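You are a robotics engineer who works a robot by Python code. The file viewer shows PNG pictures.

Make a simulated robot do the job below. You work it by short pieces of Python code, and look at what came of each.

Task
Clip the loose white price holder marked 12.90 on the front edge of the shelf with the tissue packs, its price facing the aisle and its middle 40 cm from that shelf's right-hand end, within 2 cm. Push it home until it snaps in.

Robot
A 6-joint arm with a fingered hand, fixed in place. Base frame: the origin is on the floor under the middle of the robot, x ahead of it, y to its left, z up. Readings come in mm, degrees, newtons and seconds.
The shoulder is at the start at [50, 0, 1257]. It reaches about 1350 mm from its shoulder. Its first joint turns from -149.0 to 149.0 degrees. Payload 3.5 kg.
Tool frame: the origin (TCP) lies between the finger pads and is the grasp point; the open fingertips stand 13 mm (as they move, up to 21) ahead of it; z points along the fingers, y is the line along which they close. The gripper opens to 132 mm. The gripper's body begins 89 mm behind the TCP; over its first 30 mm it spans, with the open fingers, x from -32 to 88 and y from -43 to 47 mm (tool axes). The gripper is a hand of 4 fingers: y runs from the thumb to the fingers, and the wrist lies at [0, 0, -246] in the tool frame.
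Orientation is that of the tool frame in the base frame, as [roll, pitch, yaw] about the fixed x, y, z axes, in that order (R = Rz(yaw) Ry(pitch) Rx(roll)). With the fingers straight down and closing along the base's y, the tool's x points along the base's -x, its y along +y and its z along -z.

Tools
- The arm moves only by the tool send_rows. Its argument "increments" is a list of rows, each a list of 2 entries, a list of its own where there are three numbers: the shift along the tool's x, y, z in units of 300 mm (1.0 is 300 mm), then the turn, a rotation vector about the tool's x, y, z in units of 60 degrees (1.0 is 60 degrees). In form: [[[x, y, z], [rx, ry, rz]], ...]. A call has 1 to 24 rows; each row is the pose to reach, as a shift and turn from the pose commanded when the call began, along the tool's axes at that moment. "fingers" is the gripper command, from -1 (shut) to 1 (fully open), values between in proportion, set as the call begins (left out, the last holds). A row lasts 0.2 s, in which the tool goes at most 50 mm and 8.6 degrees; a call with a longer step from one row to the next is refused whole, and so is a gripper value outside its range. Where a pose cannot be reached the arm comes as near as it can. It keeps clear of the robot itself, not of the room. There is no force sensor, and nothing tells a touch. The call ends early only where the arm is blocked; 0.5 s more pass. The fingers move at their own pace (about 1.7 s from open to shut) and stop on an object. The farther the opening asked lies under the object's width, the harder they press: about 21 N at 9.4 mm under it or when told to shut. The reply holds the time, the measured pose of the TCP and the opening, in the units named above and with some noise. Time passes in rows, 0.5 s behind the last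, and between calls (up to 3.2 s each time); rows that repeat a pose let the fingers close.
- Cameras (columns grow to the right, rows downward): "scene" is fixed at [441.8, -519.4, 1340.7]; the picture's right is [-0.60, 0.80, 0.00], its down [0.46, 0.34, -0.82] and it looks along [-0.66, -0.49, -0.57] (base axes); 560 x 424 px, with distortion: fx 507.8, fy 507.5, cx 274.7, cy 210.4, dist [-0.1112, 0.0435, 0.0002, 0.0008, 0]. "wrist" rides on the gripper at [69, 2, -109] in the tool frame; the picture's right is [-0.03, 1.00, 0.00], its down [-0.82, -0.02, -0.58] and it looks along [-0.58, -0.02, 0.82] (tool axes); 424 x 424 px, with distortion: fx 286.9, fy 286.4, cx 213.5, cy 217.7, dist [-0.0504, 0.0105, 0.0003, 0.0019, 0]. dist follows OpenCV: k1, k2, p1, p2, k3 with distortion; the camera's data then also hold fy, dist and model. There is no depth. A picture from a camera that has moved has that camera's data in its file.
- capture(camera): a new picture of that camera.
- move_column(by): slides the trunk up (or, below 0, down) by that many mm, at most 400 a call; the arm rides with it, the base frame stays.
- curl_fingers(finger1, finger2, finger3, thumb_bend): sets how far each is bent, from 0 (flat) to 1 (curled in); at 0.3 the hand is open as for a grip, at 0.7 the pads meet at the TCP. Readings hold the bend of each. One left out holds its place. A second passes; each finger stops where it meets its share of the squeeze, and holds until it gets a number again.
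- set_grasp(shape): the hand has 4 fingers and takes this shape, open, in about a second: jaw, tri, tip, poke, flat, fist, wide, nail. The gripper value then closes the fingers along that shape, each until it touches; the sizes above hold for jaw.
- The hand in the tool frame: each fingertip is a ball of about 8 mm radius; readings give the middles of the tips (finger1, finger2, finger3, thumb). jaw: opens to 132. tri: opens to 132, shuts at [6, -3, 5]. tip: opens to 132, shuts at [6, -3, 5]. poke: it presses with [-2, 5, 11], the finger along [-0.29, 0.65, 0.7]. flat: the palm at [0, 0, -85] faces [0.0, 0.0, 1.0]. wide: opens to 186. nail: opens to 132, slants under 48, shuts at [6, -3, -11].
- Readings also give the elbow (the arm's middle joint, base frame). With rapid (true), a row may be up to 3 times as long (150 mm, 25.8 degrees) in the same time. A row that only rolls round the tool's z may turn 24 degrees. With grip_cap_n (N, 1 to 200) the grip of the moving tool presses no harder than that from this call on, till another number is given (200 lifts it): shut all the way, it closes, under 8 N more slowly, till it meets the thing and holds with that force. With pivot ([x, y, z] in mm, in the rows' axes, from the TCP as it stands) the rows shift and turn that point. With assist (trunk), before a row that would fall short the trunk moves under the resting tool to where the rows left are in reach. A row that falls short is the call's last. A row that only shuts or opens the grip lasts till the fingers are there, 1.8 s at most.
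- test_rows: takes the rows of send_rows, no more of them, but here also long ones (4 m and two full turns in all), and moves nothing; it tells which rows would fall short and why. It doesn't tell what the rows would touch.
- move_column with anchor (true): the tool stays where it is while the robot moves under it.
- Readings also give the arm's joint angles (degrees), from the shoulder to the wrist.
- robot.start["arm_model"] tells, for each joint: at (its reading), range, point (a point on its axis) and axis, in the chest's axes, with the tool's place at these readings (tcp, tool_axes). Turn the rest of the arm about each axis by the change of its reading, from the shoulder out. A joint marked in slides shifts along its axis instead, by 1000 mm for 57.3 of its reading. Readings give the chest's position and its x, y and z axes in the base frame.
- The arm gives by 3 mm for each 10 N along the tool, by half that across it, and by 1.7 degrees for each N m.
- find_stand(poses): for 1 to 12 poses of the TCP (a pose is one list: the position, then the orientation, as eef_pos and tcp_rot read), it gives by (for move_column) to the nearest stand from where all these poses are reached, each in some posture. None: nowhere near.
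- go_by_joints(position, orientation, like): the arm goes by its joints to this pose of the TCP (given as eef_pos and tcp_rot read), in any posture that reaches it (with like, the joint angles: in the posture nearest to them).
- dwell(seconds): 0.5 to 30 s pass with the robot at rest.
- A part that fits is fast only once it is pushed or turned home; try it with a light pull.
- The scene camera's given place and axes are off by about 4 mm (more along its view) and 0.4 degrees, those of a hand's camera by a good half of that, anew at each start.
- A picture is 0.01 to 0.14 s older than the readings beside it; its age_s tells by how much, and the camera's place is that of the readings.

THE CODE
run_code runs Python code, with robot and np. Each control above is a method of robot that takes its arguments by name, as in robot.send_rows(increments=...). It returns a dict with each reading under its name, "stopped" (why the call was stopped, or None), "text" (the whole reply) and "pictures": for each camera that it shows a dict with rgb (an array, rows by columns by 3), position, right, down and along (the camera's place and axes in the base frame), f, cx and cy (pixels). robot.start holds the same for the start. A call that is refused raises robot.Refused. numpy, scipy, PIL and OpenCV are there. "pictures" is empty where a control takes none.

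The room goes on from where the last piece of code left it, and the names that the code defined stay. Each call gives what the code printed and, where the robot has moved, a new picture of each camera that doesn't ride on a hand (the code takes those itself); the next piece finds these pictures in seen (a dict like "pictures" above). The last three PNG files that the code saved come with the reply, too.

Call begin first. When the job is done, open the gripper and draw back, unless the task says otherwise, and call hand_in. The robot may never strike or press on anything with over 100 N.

Request:
begin()

```text
The code runs in /workdir/runs/start0.
t: 0.0
eef_pos: [-230.7, -770.8, 1010.6]
tcp_rot: [180.0, 0.0, 180.0]
finger_gap: 131.8
shape: jaw
bend: [0.3, 0.3, 0.3, 0.3]
fingertips: [[18.6, 74.3, 5.2], [-17.4, 73.8, 5.0], [-17.6, -73.6, 5.0], [17.8, -74.2, 4.1]]
joint angles: [110.0, 0.0, 8.7, 10.8, 0.0, -90.0, 160.0]
elbow: [-197.4, -677.6, 1255.4]
trunk travel left (down, up): [-922.0, 48.0]
chest position: [-0.9, 0.5, 1258.2]
chest axes: [[1.0, -0.0004, 0.0], [0.0004, 1.0, 0.0], [0.0, 0.0, 1.0]]
at 0 s; pictures: scene
```

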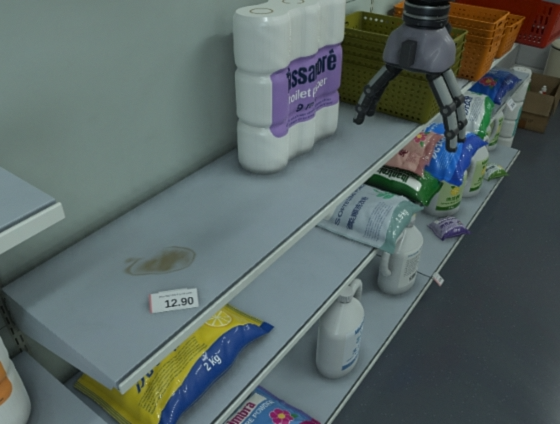

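```python
import pprint
from PIL import Image
s=robot.start
pprint.pprint({k:v for k,v in s.items() if k not in('pictures',)})
for k,p in s['pictures'].items():
    print(k,{a:b for a,b in p.items() if a!='rgb'})
r=robot.capture(camera='wrist')
print(r['text'])
p=r['pictures']['wrist']
print({a:b for a,b in p.items() if a!='rgb'})
Image.fromarray(p['rgb']).resize((848,848),Image.LANCZOS).save('w.png')
Image.fromarray(s['pictures']['scene']['rgb']).resize((1680,1272),Image.LANCZOS).save('s.png')
```

```text
{'arm_model': {'at': [110.0, 0.0, 8.69, 10.81, 0.0, -90.0, 160.02],
               'axis': [[0.0, 0.0, -1.0],
                        [0.0, 0.0, 0.0],
                        [-0.342, -0.9397, 0.0],
                        [-0.342, -0.9397, 0.0],
                        [-0.342, -0.9397, 0.0],
                        [-0.9397, 0.342, 0.0],
                        [0.0, 0.0, -1.0]],
               'point': [[50.0, 0.0, -110.0],
                         [50.0, 0.0, 0.0],
                         [-125.0, -480.8, 0.0],
                         [-196.3, -676.8, 0.0],
                         [-196.3, -676.8, 0.0],
                         [-230.5, -770.8, 0.0],
                         [-230.5, -770.8, -65.0]],
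               'range': [[-147.0, 147.0],
                         [0.0, 0.0],
                         [0.0, 18.0],
                         [0.0, 18.0],
                         [-164.0, 164.0],
                         [-115.0, 115.0],
                         [-172.0, 172.0]],
               'slides': [False, False, True, True, False, False, False],
               'tcp': [-230.5, -770.8, -246.4],
               'tool_axes': [[-1.0, 0.0004, 0.0],
                             [0.0004, 1.0, 0.0],
                             [0.0, 0.0, -1.0]]},
 'bend': [0.3, 0.3, 0.3, 0.3],
 'chest axes': [[1.0, -0.0004, 0.0], [0.0004, 1.0, 0.0], [0.0, 0.0, 1.0]],
 'chest position': [-0.9, 0.5, 1258.2],
 'eef_pos': [-230.7, -770.8, 1010.6],
 'elbow': [-197.4, -677.6, 1255.4],
 'finger_gap': 131.8,
 'fingertips': [[18.6, 74.3, 5.2],
                [-17.4, 73.8, 5.0],
                [-17.6, -73.6, 5.0],
                [17.8, -74.2, 4.1]],
 'joint angles': [110.0, 0.0, 8.7, 10.8, 0.0, -90.0, 160.0],
 'shape': 'jaw',
 'stopped': None,
 't': 0.0,
 'tcp_rot': [180.0, 0.0, 180.0],
 'text': 't: 0.0\n'
         'eef_pos: [-230.7, -770.8, 1010.6]\n'
         'tcp_rot: [180.0, 0.0, 180.0]\n'
         'finger_gap: 131.8\n'
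         'shape: jaw\n'
         'bend: [0.3, 0.3, 0.3, 0.3]\n'
         'fingertips: [[18.6, 74.3, 5.2], [-17.4, 73.8, 5.0], [-17.6, -73.6, '
         '5.0], [17.8, -74.2, 4.1]]\n'
         'joint angles: [110.0, 0.0, 8.7, 10.8, 0.0, -90.0, 160.0]\n'
         'elbow: [-197.4, -677.6, 1255.4]\n'
         'trunk travel left (down, up): [-922.0, 48.0]\n'
         'chest position: [-0.9, 0.5, 1258.2]\n'
         'chest axes: [[1.0, -0.0004, 0.0], [0.0004, 1.0, 0.0], [0.0, 0.0, '
         '1.0]]',
 'trunk travel left (down, up)': [-922.0, 48.0]}
scene {'position': array([ 441.8, -519.4, 1340.7]), 'right': array([-0.5957,  0.8032,  0.    ]), 'down': array([ 0.4581,  0.3398, -0.8214]), 'along': array([-0.6598, -0.4893, -0.5703]), 'f': 507.8, 'cx': 274.7, 'cy': 210.4, 'fy': 507.5, 'dist': array([-0.1112,  0.0435,  0.0002,  0.0008,  0.    ]), 'model': 'radial', 'age_s': 0.125}
wrist {'position': array([-299.1, -770.2, 1119. ]), 'right': array([2.600e-02, 9.997e-01, 4.000e-04]), 'down': array([ 0.8163, -0.0215,  0.5774]), 'along': array([ 0.5772, -0.0146, -0.8165]), 'f': 286.9, 'cx': 213.5, 'cy': 217.7, 'fy': 286.4, 'dist': array([-0.0504,  0.0105,  0.0003,  0.0019,  0.    ]), 'model': 'radial', 'age_s': 0.121}
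taken
{'position': array([-299.1, -770.2, 1119. ]), 'right': array([2.600e-02, 9.997e-01, 4.000e-04]), 'down': array([ 0.8163, -0.0215,  0.5774]), 'along': array([ 0.5772, -0.0146, -0.8165]), 'f': 286.9, 'cx': 213.5, 'cy': 217.7, 'fy': 286.4, 'dist': array([-0.0504,  0.0105,  0.0003,  0.0019,  0.    ]), 'model': 'radial', 'age_s': 0.121}
at 0 s; pictures: w.png, s.png
```

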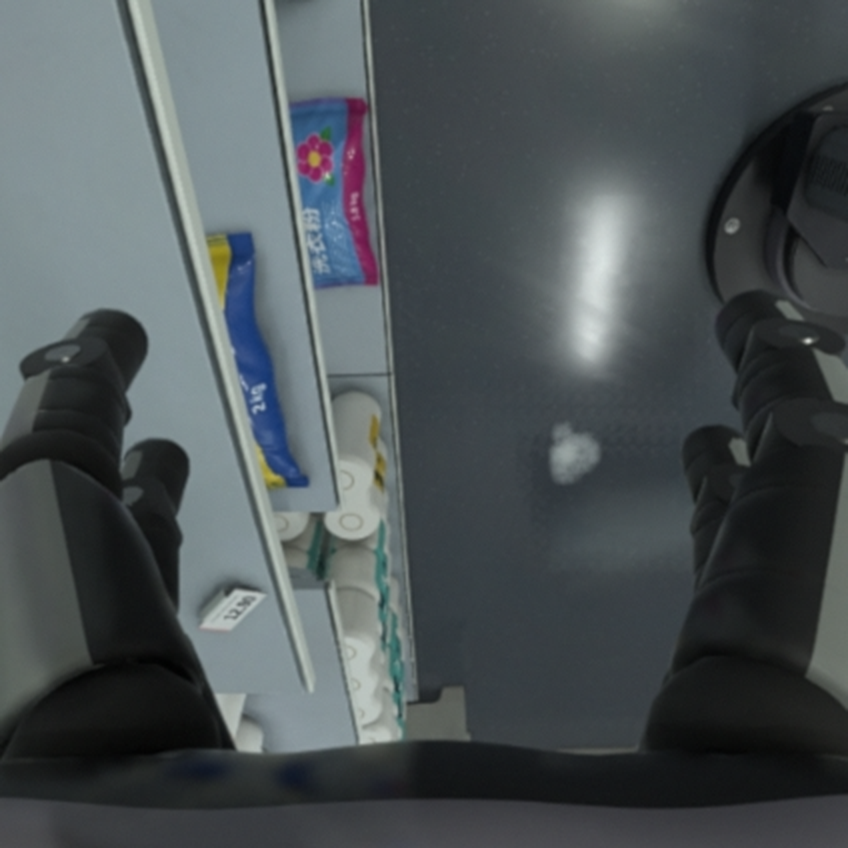

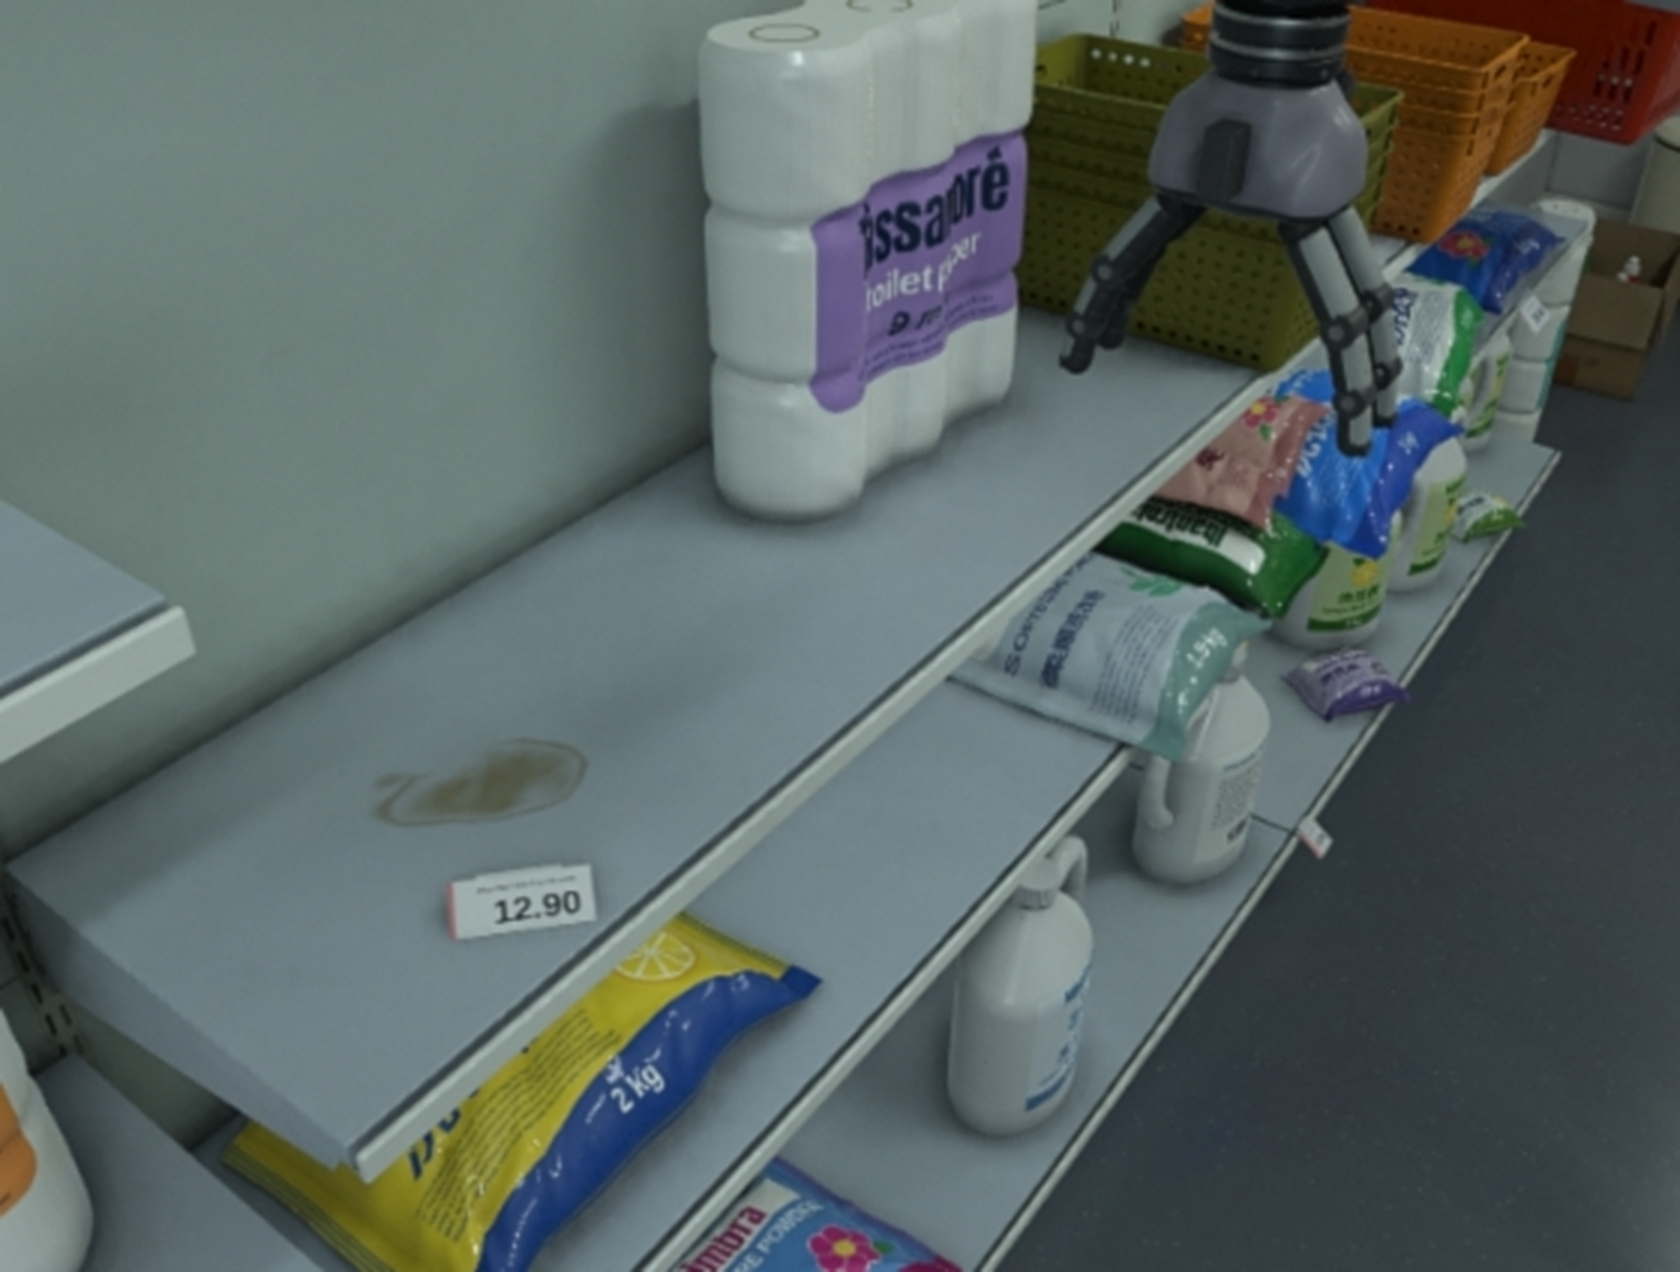

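```python
import cv2
from scipy.spatial.transform import Rotation as Rot
np.set_printoptions(precision=1,suppress=True)
def KD(p):
    return np.array([[p['f'],0,p['cx']],[0,p.get('fy',p['f']),p['cy']],[0,0,1]]),np.array(p['dist'],float)
def Rc(p):
    M=np.stack([p['right'],p['down'],p['along']],1).astype(float)
    U,_,V=np.linalg.svd(M);return U@V
def ray(p,uv):
    K,D=KD(p)
    n=cv2.undistortPointsIter(np.array([[uv]],float),K,D,None,None,(3,50,1e-9))[0,0]
    d=Rc(p)@np.array([n[0],n[1],1.]);return np.array(p['position'],float),d/np.linalg.norm(d)
def proj(p,X):
    K,D=KD(p);X=np.atleast_2d(np.array(X,float))
    Xc=(X-p['position'])@Rc(p)
    return cv2.projectPoints(Xc,np.zeros(3),np.zeros(3),K,D)[0][:,0]
def tri(*obs):
    A=np.zeros((3,3));b=np.zeros(3)
    for p,uv in obs:
        o,d=ray(p,uv);M=np.eye(3)-np.outer(d,d);A+=M;b+=M@o
    X=np.linalg.solve(A,b)
    return X,[float(np.round(np.linalg.norm(proj(p,X)[0]-uv),1)) for p,uv in obs]
def onz(p,uv,z):
    o,d=ray(p,uv);return o+d*(z-o[2])/d[2]
def ony(p,uv,y):
    o,d=ray(p,uv);return o+d*(y-o[1])/d[1]
def crop(p,u0,v0,u1,v1,s,name,grid=10,pts=None):
    im=p['rgb'][v0:v1,u0:u1]
    im=cv2.resize(im,None,fx=s,fy=s,interpolation=cv2.INTER_CUBIC).copy()
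    if grid:
        for u in range((u0//grid+1)*grid,u1,grid):
            x=int((u-u0+.5)*s);cv2.line(im,(x,0),(x,8),(255,255,0),1);cv2.putText(im,str(u),(x-12,20),0,.38,(255,255,0),1)
        for v in range((v0//grid+1)*grid,v1,grid):
            y=int((v-v0+.5)*s);cv2.line(im,(0,y),(8,y),(255,255,0),1);cv2.putText(im,str(v),(10,y+4),0,.38,(255,255,0),1)
    if pts is not None:
        for u,v in proj(p,pts):
            cv2.circle(im,(int((u-u0+.5)*s),int((v-v0+.5)*s)),3,(255,0,0),-1)
    Image.fromarray(im).save(name)
S0=robot.start['pictures']['scene'];W0=p
def s3(x,y,k=3): return ((x+.5)/k-.5,(y+.5)/k-.5)
print(tri((S0,s3(360,1150)),(W0,s3(308,688,2))))
print(tri((S0,s3(596,920)),(W0,s3(265,594,2))))
print(tri((S0,s3(453,939)),(W0,s3(230,630,2))))
print(tri((S0,s3(450,882)),(W0,s3(200,627,2))))
print(tri((S0,s3(590,865)),(W0,s3(236,589,2))))
crop(S0,135,270,215,330,12,'a.png')
crop(W0,85,280,165,355,12,'b.png')
crop(S0,380,60,560,320,5,'c.png',grid=20)
```

```text
(array([ 242.7, -909.6,  797.3]), [3.0, 2.0])
(array([  85.9, -920.1,  803.7]), [1.6, 1.5])
(array([ 137.6, -964.4,  803.4]), [2.9, 2.5])
(array([ 118.8, -984.2,  814.4]), [3.3, 3.1])
(array([  67.4, -939.2,  814.4]), [2.4, 2.4])
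at 0 s; pictures: a.png, b.png, c.png
```

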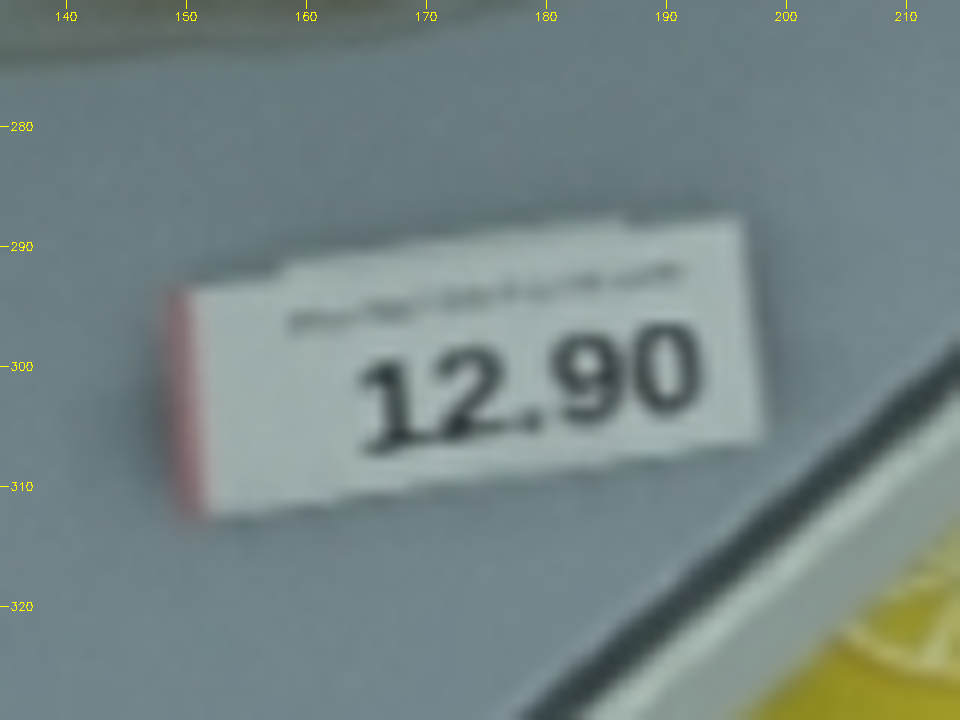

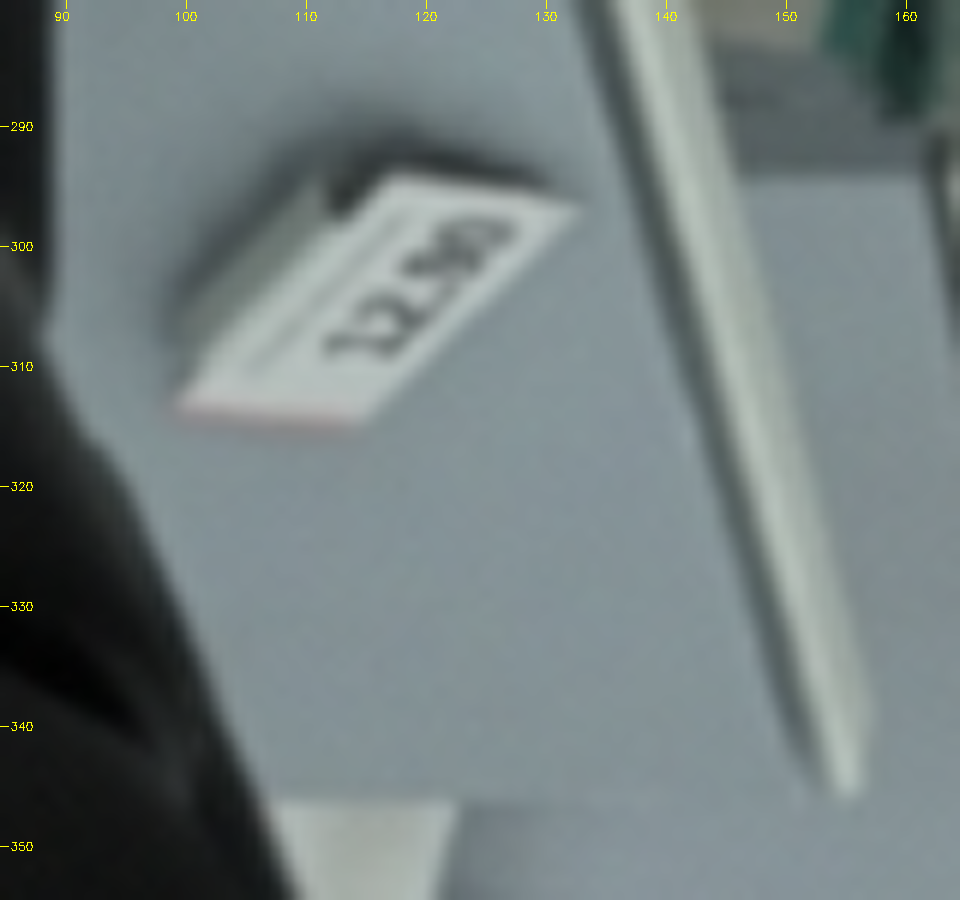

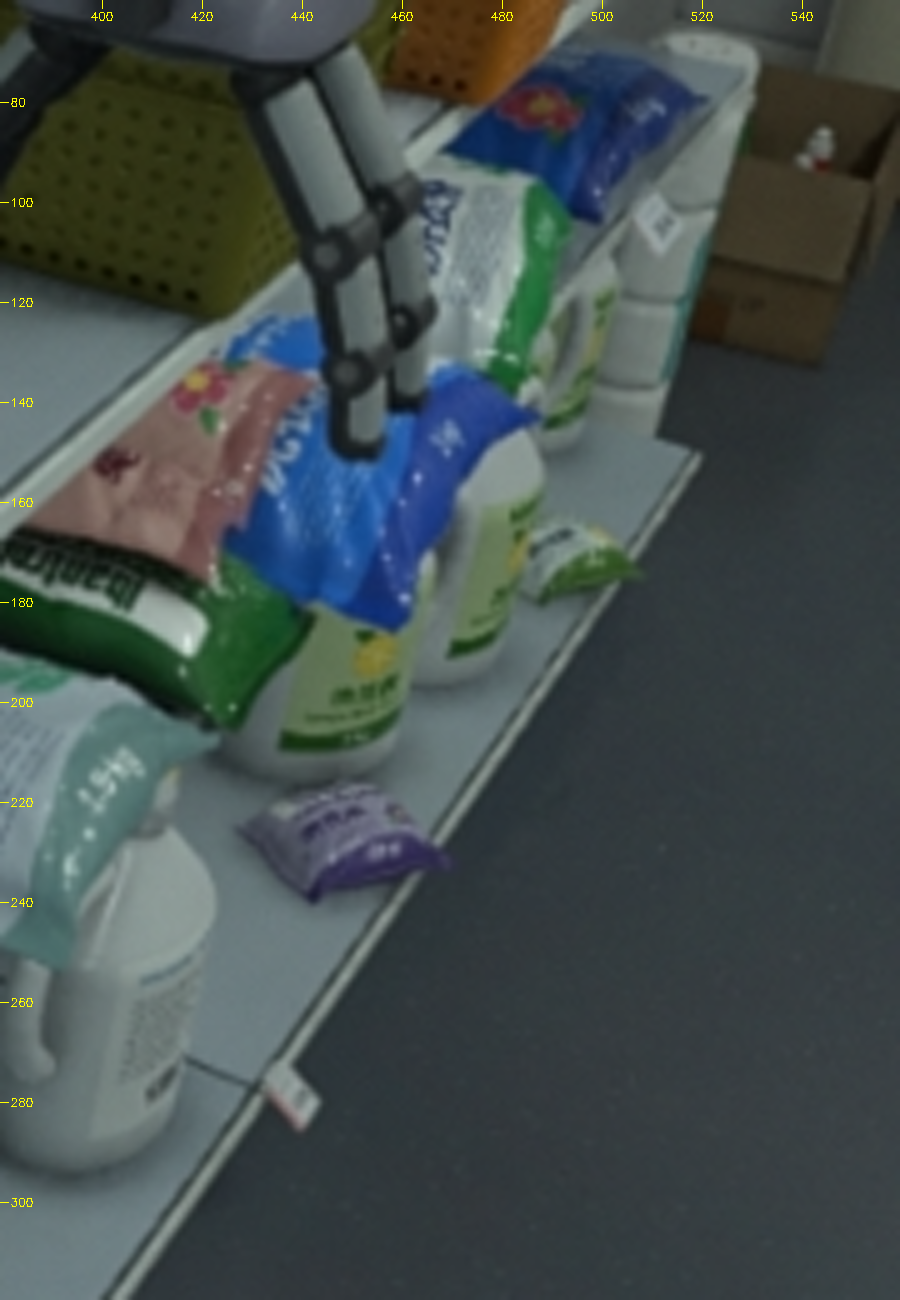

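```python
for uv in [(120,383),(200,315),(300,230),(380,160),(415,126),(425,122),(470,82),(515,45),(2,288),(235,147),(262,172),(335,130)]:
    print(uv,onz(S0,uv,800))
for z in (950,1000,1050,1100): print(z,onz(S0,(60,203),z),onz(S0,(0,232),z))
cur={'r':robot.start}
def Rof(r): return Rot.from_euler('xyz',r['tcp_rot'],degrees=True).as_matrix()
CMD={'p':np.array(robot.start['eef_pos'],float),'R':Rof(robot.start)}
def show(r):
    print('t',r['t'],'pos',r['eef_pos'],'rot',r['tcp_rot'],'gap',r['finger_gap'],'j',r['joint angles'],'chest z',r['chest position'][2],'stop',r['stopped'])
def rows_to(p,R,step=40,astep=7.5,p0=None,R0=None):
    p0=CMD['p'] if p0 is None else p0;R0=CMD['R'] if R0 is None else R0
    d=R0.T@(np.array(p,float)-p0);rv=Rot.from_matrix(R0.T@R).as_rotvec(degrees=True)
    n=max(1,int(np.ceil(max(np.linalg.norm(d)/step,np.linalg.norm(rv)/astep))))
    return d,rv,n
def go(p=None,R=None,step=40,astep=7.5,hold=0,quiet=False,**kw):
    p=CMD['p'].copy() if p is None else np.array(p,float);R=CMD['R'].copy() if R is None else R
    while True:
        d,rv,n=rows_to(p,R,step,astep)
        m=min(n,24-hold)
        rows=[[list(d*(i/n)/300),list(rv*(i/n)/60)] for i in range(1,m+1)]
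        if m==n: rows+= [rows[-1]]*hold
        r=robot.send_rows(increments=[[list(map(float,a)),list(map(float,b))] for a,b in rows],**kw)
        cur['r']=r
        CMD['p']=CMD['p']+CMD['R']@d*m/n;CMD['R']=CMD['R']@Rot.from_rotvec(rv*m/n,degrees=True).as_matrix()
        err=np.array(r['eef_pos'])-CMD['p'];ae=np.degrees(Rot.from_matrix(CMD['R'].T@Rof(r)).magnitude())
        if r['stopped'] or np.linalg.norm(err)>12 or ae>5:
            print('!!',r['text']);print('err',err,ae);return r
        if m==n:break
    if not quiet: show(r);print('   err',err,round(ae,2))
    return r
def test(p,R):
    d,rv,n=rows_to(p,R)
    n=min(n,24)
    r=robot.test_rows(increments=[[list(map(float,d*i/n/300)),list(map(float,rv*i/n/60))] for i in range(1,n+1)])
    print(r['text'])
def Rzx(z,x):
    z=np.array(z,float);z/=np.linalg.norm(z);x=np.array(x,float);x-=z*(x@z);x/=np.linalg.norm(x)
    return np.stack([x,np.cross(z,x),z],1)
def Rdown(a): return Rzx([0,0,-1],[np.cos(np.radians(a)),np.sin(np.radians(a)),0])
def cap(name=None,cam='wrist',s=2):
    p=robot.capture(camera=cam)['pictures'][cam]
    if name: Image.fromarray(p['rgb']).resize((p['rgb'].shape[1]*s,p['rgb'].shape[0]*s),Image.BICUBIC).save(name)
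    return p
```

```text
(120, 383) [ 243.1 -912.   800. ]
(200, 315) [  94.1 -911.9  800. ]
(300, 230) [-161.5 -911.1  800. ]
(380, 160) [-477.  -913.4  800. ]
(415, 126) [-688.1 -922.4  800. ]
(425, 122) [-726.3 -911.6  800. ]
(470, 82) [-1088.2  -914.6   800. ]
(515, 45) [-1596.   -908.2   800. ]
(2, 288) [  243.8 -1200.4   800. ]
(235, 147) [ -333.7 -1207.4   800. ]
(262, 172) [ -281.3 -1088.8   800. ]
(335, 130) [ -546.6 -1069.9   800. ]
950 [  155.1 -1108.2   950. ] [  244.1 -1114.3   950. ]
1000 [  191.8 -1032.8  1000. ] [  269.4 -1038.1  1000. ]
1050 [ 228.5 -957.5 1050. ] [ 294.7 -962.  1050. ]
1100 [ 265.2 -882.1 1100. ] [ 320.  -885.9 1100. ]
at 0 s; pictures: none, as the robot has not moved
```

```python
go(R=Rdown(270));go(p=[-400,-780,1020],R=Rdown(360))
W1=cap('w1.png')
go(R=Rdown(45))
W2=cap('w2.png')
```

```text
t 2.9 pos [-230.5, -770.8, 1010.5] rot [179.7, 0.0, -89.8] gap 131.8 j [110.0, 0.0, 8.7, 10.7, -0.2, -89.9, 69.9] chest z 1258.2 stop None
   err [ 0.2  0.  -0.1] 0.36
!! t: 3.9
eef_pos: [-266.2, -772.9, 1009.4]
tcp_rot: [179.9, -0.1, -71.4]
finger_gap: 131.8
shape: jaw
bend: [0.3, 0.3, 0.3, 0.3]
fingertips: [[18.6, 74.3, 5.2], [-17.4, 73.8, 5.0], [-17.6, -73.6, 5.0], [17.8, -74.2, 4.1]]
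joint angles: [112.2, 0.0, 9.2, 11.1, -0.1, -89.9, 49.1]
elbow: [-230.9, -679.1, 1259.2]
out of reach, approached as far as the arm can: row 3 (row 3: the arm would meet the robot's body; short by 7.0 mm and 4.0 degrees)
joints allow a turn about the tool's z of: [120.0, -220.0]
trunk travel left (down, up): [-922.0, 48.0]
chest position: [-0.8, 0.5, 1258.2]
chest axes: [[1.0, 0.0, -0.0001], [0.0, 1.0, 0.0], [0.0001, 0.0, 1.0]]
err [133.8   7.1 -10.6] 71.4002087102785
!! t: 4.6
eef_pos: [-265.4, -772.0, 1011.2]
tcp_rot: [179.8, 0.0, -59.6]
finger_gap: 131.8
shape: jaw
bend: [0.3, 0.3, 0.3, 0.3]
fingertips: [[18.6, 74.3, 5.2], [-17.4, 73.8, 5.0], [-17.6, -73.6, 5.0], [17.8, -74.2, 4.1]]
joint angles: [112.2, 0.0, 9.2, 11.1, -0.1, -89.8, 37.4]
elbow: [-227.5, -678.3, 1257.7]
out of reach, approached as far as the arm can: row 3 (row 3: the arm would meet the robot's body; short by 0.0 mm and 8.0 degrees)
joints allow a turn about the tool's z of: [0.0, -210.0]
trunk travel left (down, up): [-922.0, 48.0]
chest position: [-0.9, 0.4, 1258.2]
chest axes: [[1.0, 0.0, 0.0], [0.0, 1.0, 0.0001], [0.0, -0.0001, 1.0]]
err [134.6   8.   -8.8] 104.6001348942784
at 5 s; pictures: scene, w1.png, w2.png
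```

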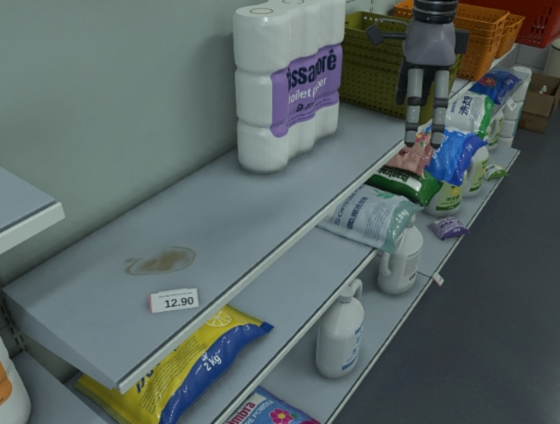

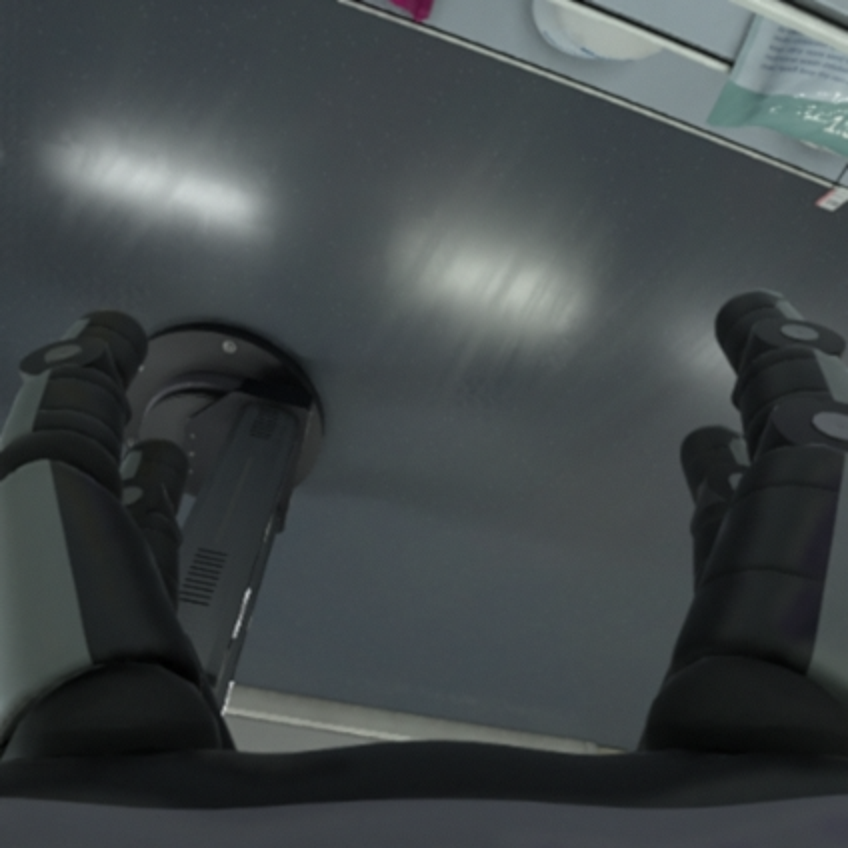

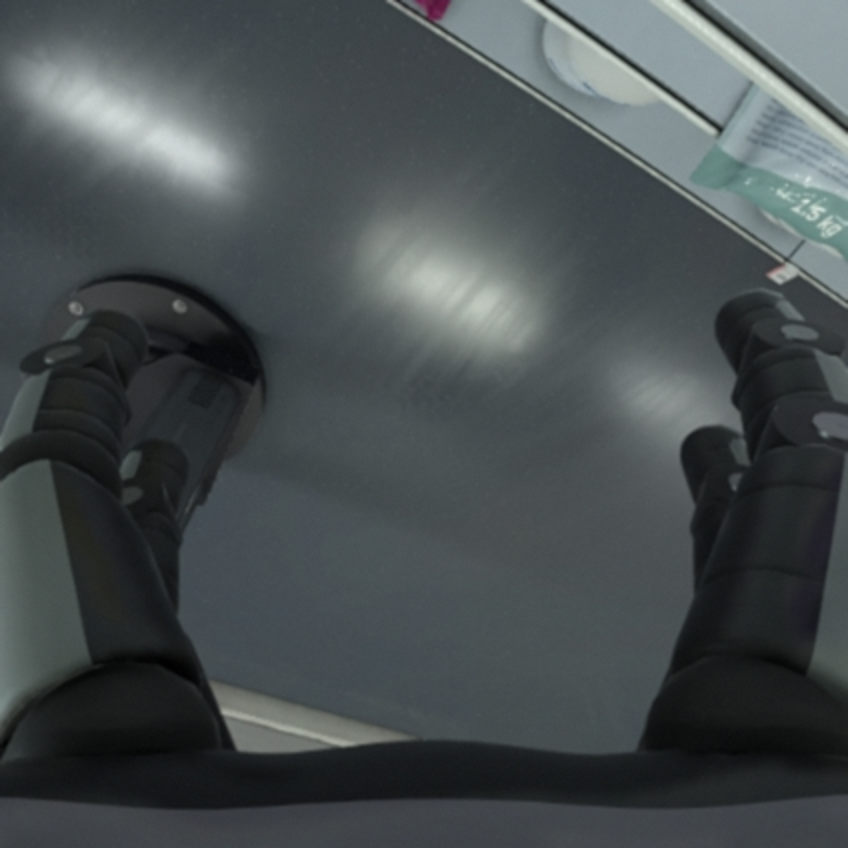

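```python
def sync():
    r=cur['r'];CMD['p']=np.array(r['eef_pos'],float);CMD['R']=Rof(r)
sync()
_go=go
class Fail(Exception):pass
def go(*a,**k):
    r=_go(*a,**k)
    err=np.array(r['eef_pos'])-CMD['p'];ae=np.degrees(Rot.from_matrix(CMD['R'].T@Rof(r)).magnitude())
    if r['stopped'] or np.linalg.norm(err)>12 or ae>5 or 'out of reach' in r['text']:
        print(r['text']);sync();raise Fail()
    return r
test(CMD['p'],Rdown(360))
test(CMD['p'],Rdown(90))
test(CMD['p'],Rdown(180))
test(CMD['p']+[-100,0,0],CMD['R'])
test(CMD['p']+[0,0,-100],CMD['R'])
test(CMD['p']+[0,0,20],CMD['R'])
```

```text
would fall short: row 2, 3, 4, 8 (row 2: the arm would meet the robot's body; short by 0.0 mm and 7.0 degrees; another posture of the arm reaches the last pose; with assist the robot looks for a place from which the rows are in reach)
fingertips at the last pose, as now bent (base frame): [[-248.0, -847.0, 1006.0], [-284.0, -847.0, 1005.0], [-284.0, -699.0, 1006.0], [-248.0, -699.0, 1006.0]]
would fall short: row 3, 9, 10, 11, 12, 13, 14, 15, 16, 17, 18, 19, 20 (row 3: the arm would meet the robot's body; short by 0.0 mm and 9.0 degrees; no clear posture reaches the last pose from here; with assist the robot looks for a place from which the rows are in reach)
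fingertips at the last pose, as now bent (base frame): [[-192.0, -755.0, 1006.0], [-192.0, -791.0, 1006.0], [-340.0, -791.0, 1005.0], [-340.0, -755.0, 1005.0]]
would fall short: row 14, 15, 16, 17 (row 14: the arm would meet the robot's body; short by 1.0 mm and 4.0 degrees; no clear posture reaches the last pose from here; with assist the robot looks for a place from which the rows are in reach)
fingertips at the last pose, as now bent (base frame): [[-284.0, -699.0, 1006.0], [-248.0, -699.0, 1006.0], [-248.0, -847.0, 1006.0], [-284.0, -847.0, 1005.0]]
would fall short: row 1, 2, 3 (row 1: the arm would meet the robot's body; short by 33.0 mm and 0.0 degrees; no clear posture reaches the last pose from here; with assist the robot looks for a place from which the rows are in reach)
fingertips at the last pose, as now bent (base frame): [[-421.0, -826.0, 1005.0], [-439.0, -795.0, 1005.0], [-311.0, -720.0, 1005.0], [-293.0, -751.0, 1005.0]]
would fall short: row 1, 2, 3 (row 1: the arm can't take that pose from this posture; short by 33.0 mm and 0.0 degrees; the last pose is in reach with the trunk moved by -100.0 mm; with assist the robot looks for a place from which the rows are in reach)
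fingertips at the last pose, as now bent (base frame): [[-320.0, -826.0, 906.0], [-338.0, -795.0, 906.0], [-211.0, -720.0, 906.0], [-193.0, -751.0, 906.0]]
would fall short: row 1 (row 1: the arm can't take that pose from this posture; short by 20.0 mm and 0.0 degrees; no clear posture reaches the last pose from here; with assist the robot looks for a place from which the rows are in reach)
fingertips at the last pose, as now bent (base frame): [[-321.0, -826.0, 1026.0], [-339.0, -795.0, 1026.0], [-211.0, -720.0, 1026.0], [-193.0, -751.0, 1026.0]]
at 5 s; pictures: scene
```

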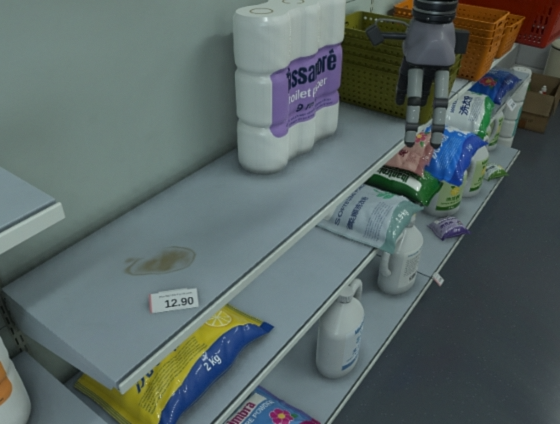

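```python
for dz in (0,-1,-2,-3,1,2):
    print('dz',dz)
    r=robot.test_rows(increments=[[[0,0,-dz/300],[0,0,0]]]+[[list(map(float,(CMD['R'].T@np.array([-30*i,0,dz]))/300)),[0,0,0]] for i in range(1,4)])
    print(r['text'].split('\n')[0])
for dz in (0,-1,-2,1):
    r=robot.test_rows(increments=[[[0,0,-dz/300],[0,0,-i*7/60]] for i in range(1,20)])
    print(r['text'].split('\n')[0])
print(robot.find_stand(poses=[[-400,-780,1010,180,0,0]]))
print(robot.find_stand(poses=[[-400,-780,900,180,0,0]]))
print(robot.find_stand(poses=[[-400,-780,900,180,0,90]]))
```

```text
dz 0
would fall short: row 2, 3, 4 (row 2: the arm would meet the robot's body; short by 30.0 mm and 0.0 degrees; no clear posture reaches the last pose from here; with assist the robot looks for a place from which the rows are in reach)
dz -1
would fall short: row 2, 3, 4 (row 2: the arm would meet the robot's body; short by 30.0 mm and 0.0 degrees; no clear posture reaches the last pose from here; with assist the robot looks for a place from which the rows are in reach)
dz -2
would fall short: row 2, 3, 4 (row 2: the arm would meet the robot's body; short by 30.0 mm and 0.0 degrees; no clear posture reaches the last pose from here; with assist the robot looks for a place from which the rows are in reach)
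dz -3
would fall short: row 2, 3, 4 (row 2: the arm would meet the robot's body; short by 30.0 mm and 0.0 degrees; no clear posture reaches the last pose from here; with assist the robot looks for a place from which the rows are in reach)
dz 1
would fall short: row 2, 3, 4 (row 2: the arm would meet the robot's body; short by 30.0 mm and 0.0 degrees; no clear posture reaches the last pose from here; with assist the robot looks for a place from which the rows are in reach)
dz 2
would fall short: row 2, 3, 4 (row 2: the arm would meet the robot's body; short by 30.0 mm and 0.0 degrees; no clear posture reaches the last pose from here; with assist the robot looks for a place from which the rows are in reach)
every row is in reach
every row is in reach
every row is in reach
every row is in reach
{'stopped': None, 'text': 'by: None', 'by': None, 'pictures': {}}
{'stopped': None, 'text': 'by: None', 'by': None, 'pictures': {}}
{'stopped': None, 'text': 'by: None', 'by': None, 'pictures': {}}
at 5 s; pictures: scene
```

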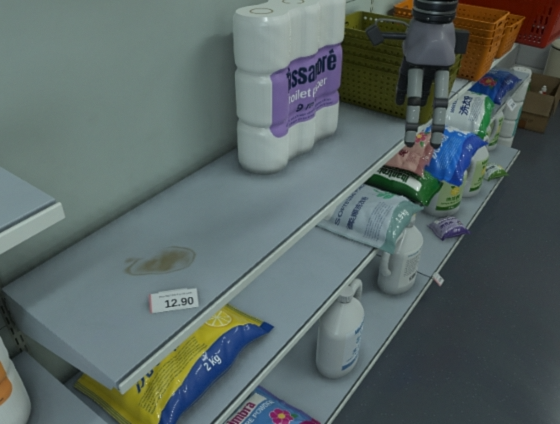

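```python
for z in (1010,830):
  for rad in (600,820,1000):
    out=[]
    for a in (100,108,111,112,113,115,120,130,140):
        P=[50+rad*np.cos(np.radians(a)),-rad*np.sin(np.radians(a)),z]
        out.append((a,robot.find_stand(poses=[[float(P[0]),float(P[1]),z,180,0,0]])['by']))
    print(z,rad,out)
```

```text
1010 600 [(100, 0.0), (108, 0.0), (111, 0.0), (112, 0.0), (113, None), (115, None), (120, None), (130, None), (140, None)]
1010 820 [(100, 0.0), (108, 0.0), (111, 0.0), (112, 0.0), (113, None), (115, None), (120, None), (130, None), (140, None)]
1010 1000 [(100, 0.0), (108, 0.0), (111, 0.0), (112, 0.0), (113, None), (115, None), (120, None), (130, None), (140, None)]
830 600 [(100, None), (108, None), (111, None), (112, None), (113, None), (115, None), (120, None), (130, None), (140, None)]
830 820 [(100, None), (108, None), (111, None), (112, None), (113, None), (115, None), (120, None), (130, None), (140, None)]
830 1000 [(100, None), (108, None), (111, None), (112, None), (113, None), (115, None), (120, None), (130, None), (140, None)]
at 5 s; pictures: scene
```

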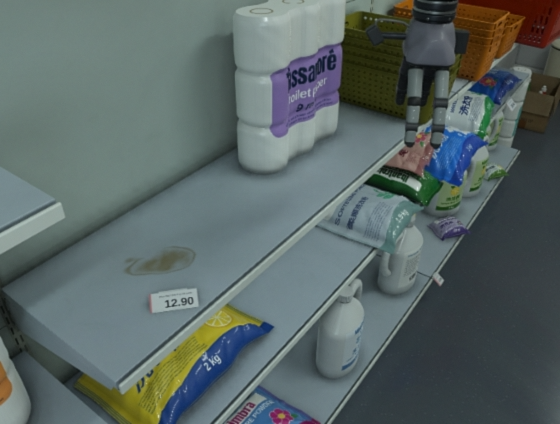

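```python
L=246.4
def wrist(p,R): return np.array(p,float)-L*R[:,2]
def j1of(w): return np.degrees(np.arctan2(-w[1],w[0]-50))
def gow(wxy=None,R=None,step=40,astep=7.5,hold=0,quiet=False,**kw):
    """move with wrist on a level line, orientation slerp"""
    w0=wrist(CMD['p'],CMD['R']);R0=CMD['R'].copy()
    w1=w0.copy()
    if wxy is not None: w1[:2]=wxy[:2]
    R=R0 if R is None else R
    assert j1of(w1)<112.05,j1of(w1)
    rv=Rot.from_matrix(R0.T@R).as_rotvec(degrees=True)
    dist=np.linalg.norm(w1-w0)+np.radians(np.linalg.norm(rv[:2]))*L
    n=max(1,int(np.ceil(max(dist/step,np.linalg.norm(rv)/astep))))
    poses=[]
    for i in range(1,n+1):
        Ri=R0@Rot.from_rotvec(rv*i/n,degrees=True).as_matrix();poses.append((w0+(w1-w0)*i/n+L*Ri[:,2],Ri))
    poses+=[poses[-1]]*hold
    return send(poses,quiet=quiet,**kw)
def send(poses,quiet=False,**kw):
    for k in range(0,len(poses),24):
        ch=poses[k:k+24];p0,R0=CMD['p'],CMD['R']
        rows=[[list(map(float,R0.T@(p-p0)/300)),list(map(float,Rot.from_matrix(R0.T@R).as_rotvec(degrees=True)/60))] for p,R in ch]
        r=robot.send_rows(increments=rows,**kw);cur['r']=r
        CMD['p'],CMD['R']=ch[-1][0].copy(),ch[-1][1].copy()
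        err=np.array(r['eef_pos'])-CMD['p'];ae=np.degrees(Rot.from_matrix(CMD['R'].T@Rof(r)).magnitude())
        if r['stopped'] or np.linalg.norm(err)>12 or ae>5 or 'out of reach' in r['text']:
            print(r['text']);print(err,ae);sync();raise Fail()
    if not quiet: show(r);print('   err',err,round(ae,2))
    return r
def col(by,quiet=False):
    r=robot.move_column(by=float(by));cur['r']=r
    CMD['p']=CMD['p']+[0,0,by]
    if not quiet: show(r);print('   err',np.array(r['eef_pos'])-CMD['p'])
    if r['stopped']: print(r['text']);raise Fail()
    return r
gow([-230,-790])
gow(R=Rdown(350))
W1=cap('w1.png')
gow([-250,-790],R=Rdown(30))
W2=cap('w2.png')
```

```text
t 5.3 pos [-230.6, -790.8, 1010.0] rot [179.9, 0.0, -59.7] gap 131.8 j [109.5, 0.0, 9.3, 11.2, -0.2, -89.9, 40.2] chest z 1256.8 stop None
   err [ 0.1 -0.4 -1.2] 0.14
t 7.1 pos [-231.2, -791.3, 1009.0] rot [-179.7, -0.1, -10.1] gap 131.8 j [109.5, 0.0, 9.4, 11.2, 0.0, -90.2, -9.6] chest z 1257.4 stop None
   err [-1.2 -1.3 -2.2] 0.33
t 8.7 pos [-249.9, -791.0, 1009.7] rot [-179.8, -0.1, 29.9] gap 131.8 j [110.8, 0.0, 9.6, 11.4, 0.0, -90.1, -50.7] chest z 1257.4 stop None
   err [ 0.1 -1.  -1.5] 0.24
at 9 s; pictures: scene, w1.png, w2.png
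```

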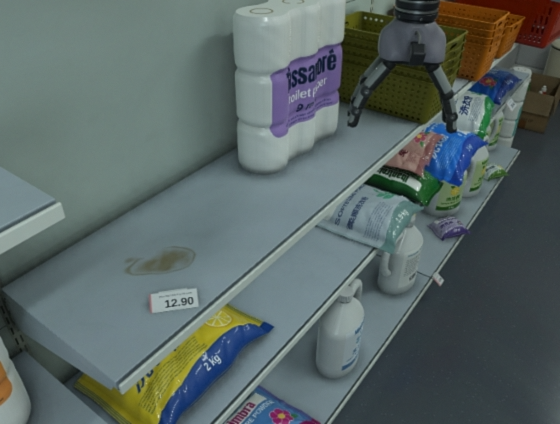

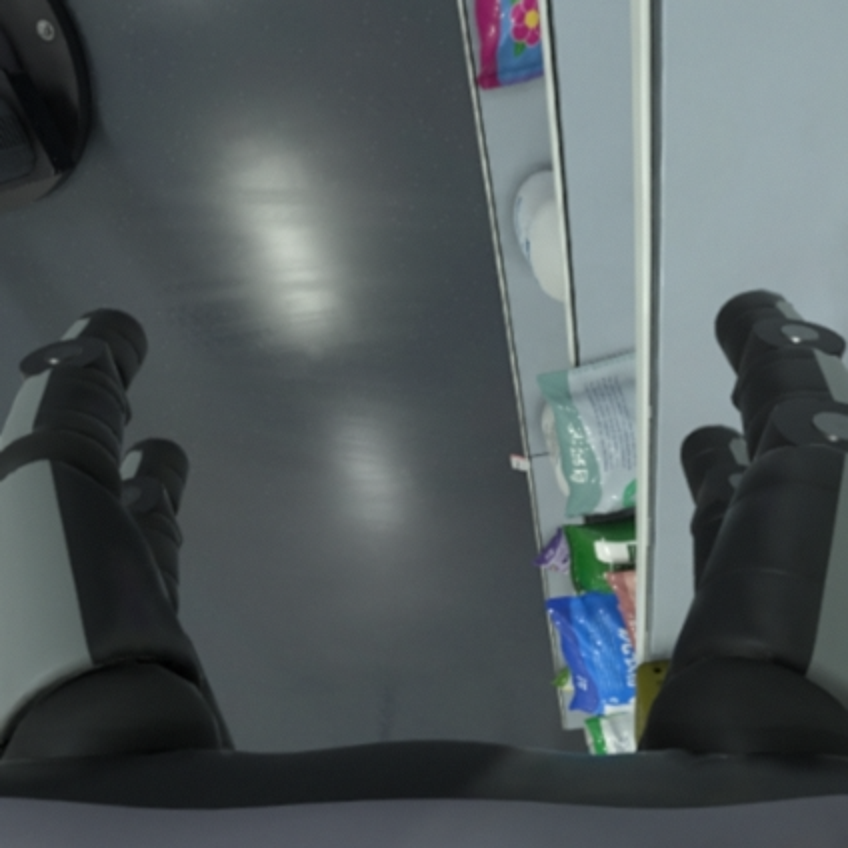

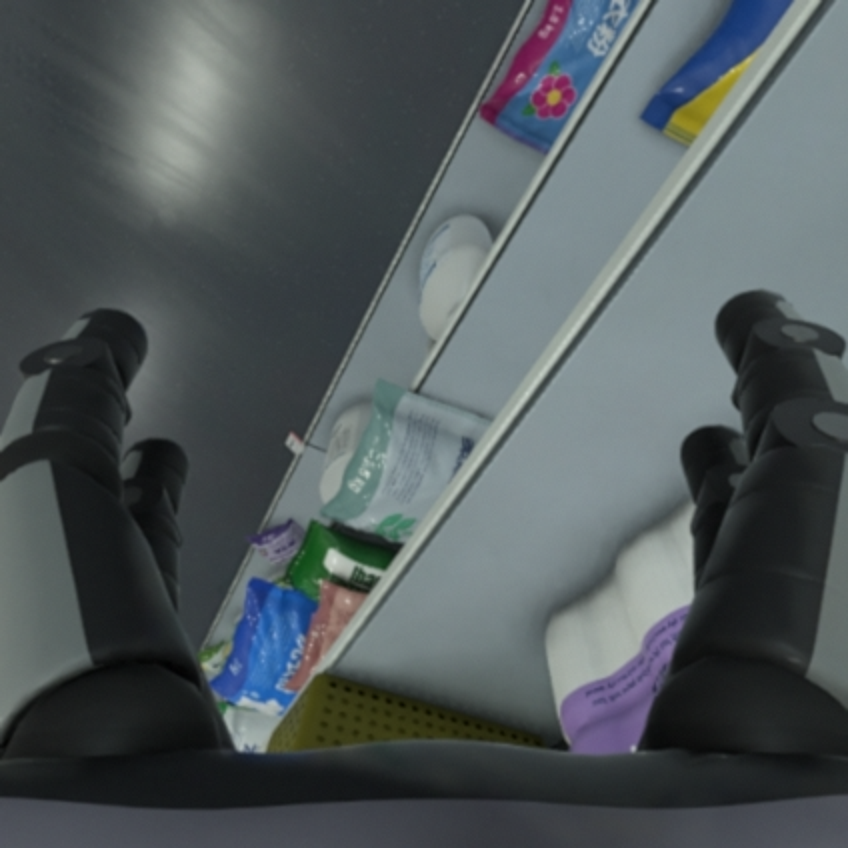

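```python
print('bottom seam',tri((S0,(429,276.5)),(W2,s3(305,447,2)),(W1,s3(529,456,2))))
def Rtilt(az,t,xaz=None):
    # z tilted by t from down toward azimuth az; camera on the upper... x opposite to az
    d=np.array([np.cos(np.radians(az)),np.sin(np.radians(az)),0]);z=d*np.sin(np.radians(t))+np.array([0,0,-1])*np.cos(np.radians(t))
    xa=np.radians(az+180 if xaz is None else xaz)
    x0=np.array([np.cos(xa),np.sin(xa),0]);ax=np.cross([0,0,-1],d)
    return Rzx(z,Rot.from_rotvec(ax*np.radians(t)).apply(x0))
R=Rtilt(195,35)
gow([-250,-780],R=R)
W3=cap('w3.png')
```

```text
bottom seam (array([-937. , -869.1,  144.1]), [0.4, 1.2, 1.3])
t 10.3 pos [-387.3, -818.5, 1055.0] rot [-179.8, 34.6, 15.2] gap 131.8 j [111.1, 0.0, 9.4, 11.1, -29.3, -70.5, -31.1] chest z 1257.4 stop None
   err [-0.8 -1.9 -0.8] 0.44
at 10 s; pictures: scene, w3.png
```

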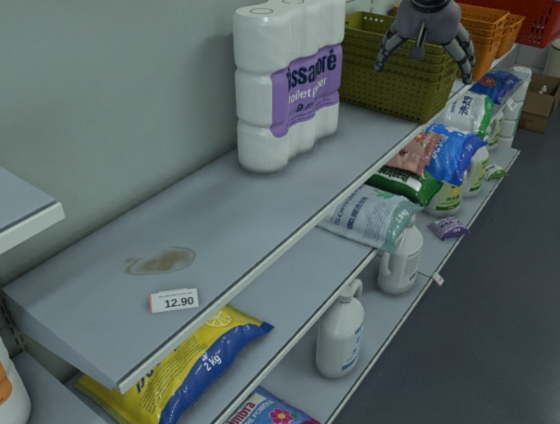

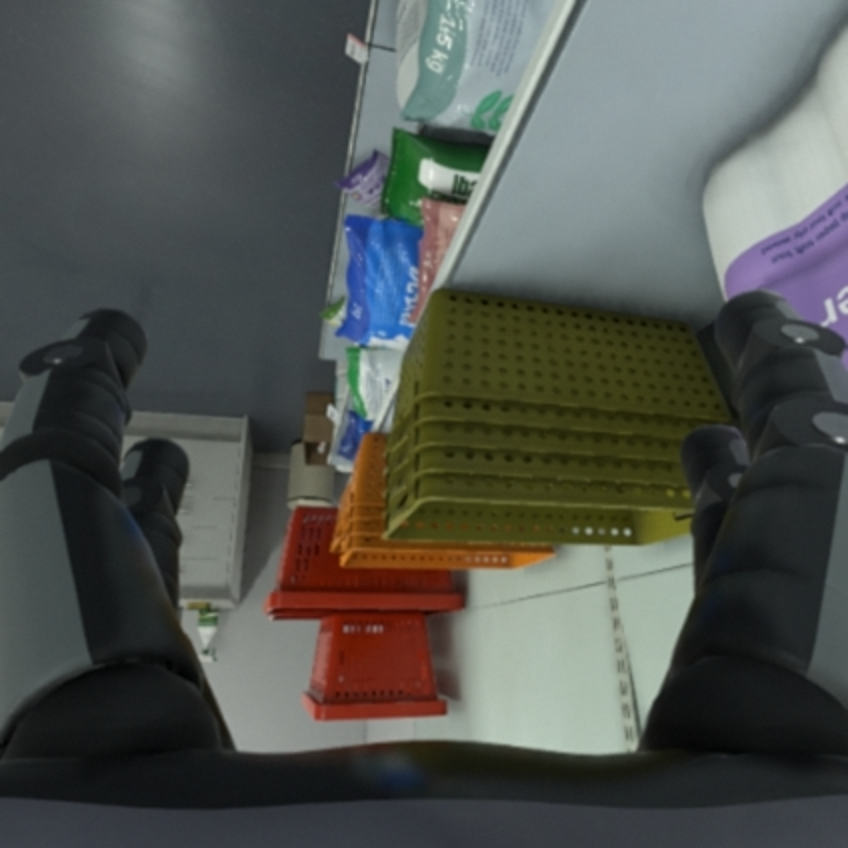

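```python
for uv in [s3(610,560,2),s3(620,650,2),s3(630,735,2)]: print(ony(W3,uv,-1205))
print(ony(S0,(371,5),-1205))
z0=cur['r']['chest position'][2]-L
for dz in (0,-100,-200,-300,-400):
    out=[]
    for a in (111,112,113,115,120,125,130,140):
        rad=1000
        P=[50+rad*np.cos(np.radians(a)),-rad*np.sin(np.radians(a))]
        out.append((a,robot.find_stand(poses=[[float(P[0]),float(P[1]),float(z0+dz),180,0,0]])['by']))
    print(dz,out)
S1=seen['scene']
crop(S1,390,40,520,160,8,'a.png',pts=[[x,-912,800] for x in (-540,-700,-940,-1200)])
crop(W3,160,120,260,240,8,'b.png',pts=[[x,-912,800] for x in (-540,-700,-940,-1200)])
```

```text
[ -951.7 -1205.   1003.3]
[ -952.1 -1205.   1115.7]
[ -950.5 -1205.   1213. ]
[ -952.3 -1205.   1007.3]
0 [(111, 0.0), (112, 0.0), (113, None), (115, None), (120, None), (125, None), (130, None), (140, None)]
-100 [(111, -100.0), (112, -100.0), (113, None), (115, None), (120, None), (125, None), (130, None), (140, None)]
-200 [(111, -200.0), (112, -200.0), (113, -200.0), (115, None), (120, None), (125, None), (130, None), (140, None)]
-300 [(111, -300.0), (112, -300.0), (113, -300.0), (115, None), (120, None), (125, None), (130, None), (140, None)]
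-400 [(111, -400.0), (112, -400.0), (113, -400.0), (115, None), (120, None), (125, None), (130, None), (140, None)]
at 10 s; pictures: scene, a.png, b.png
```

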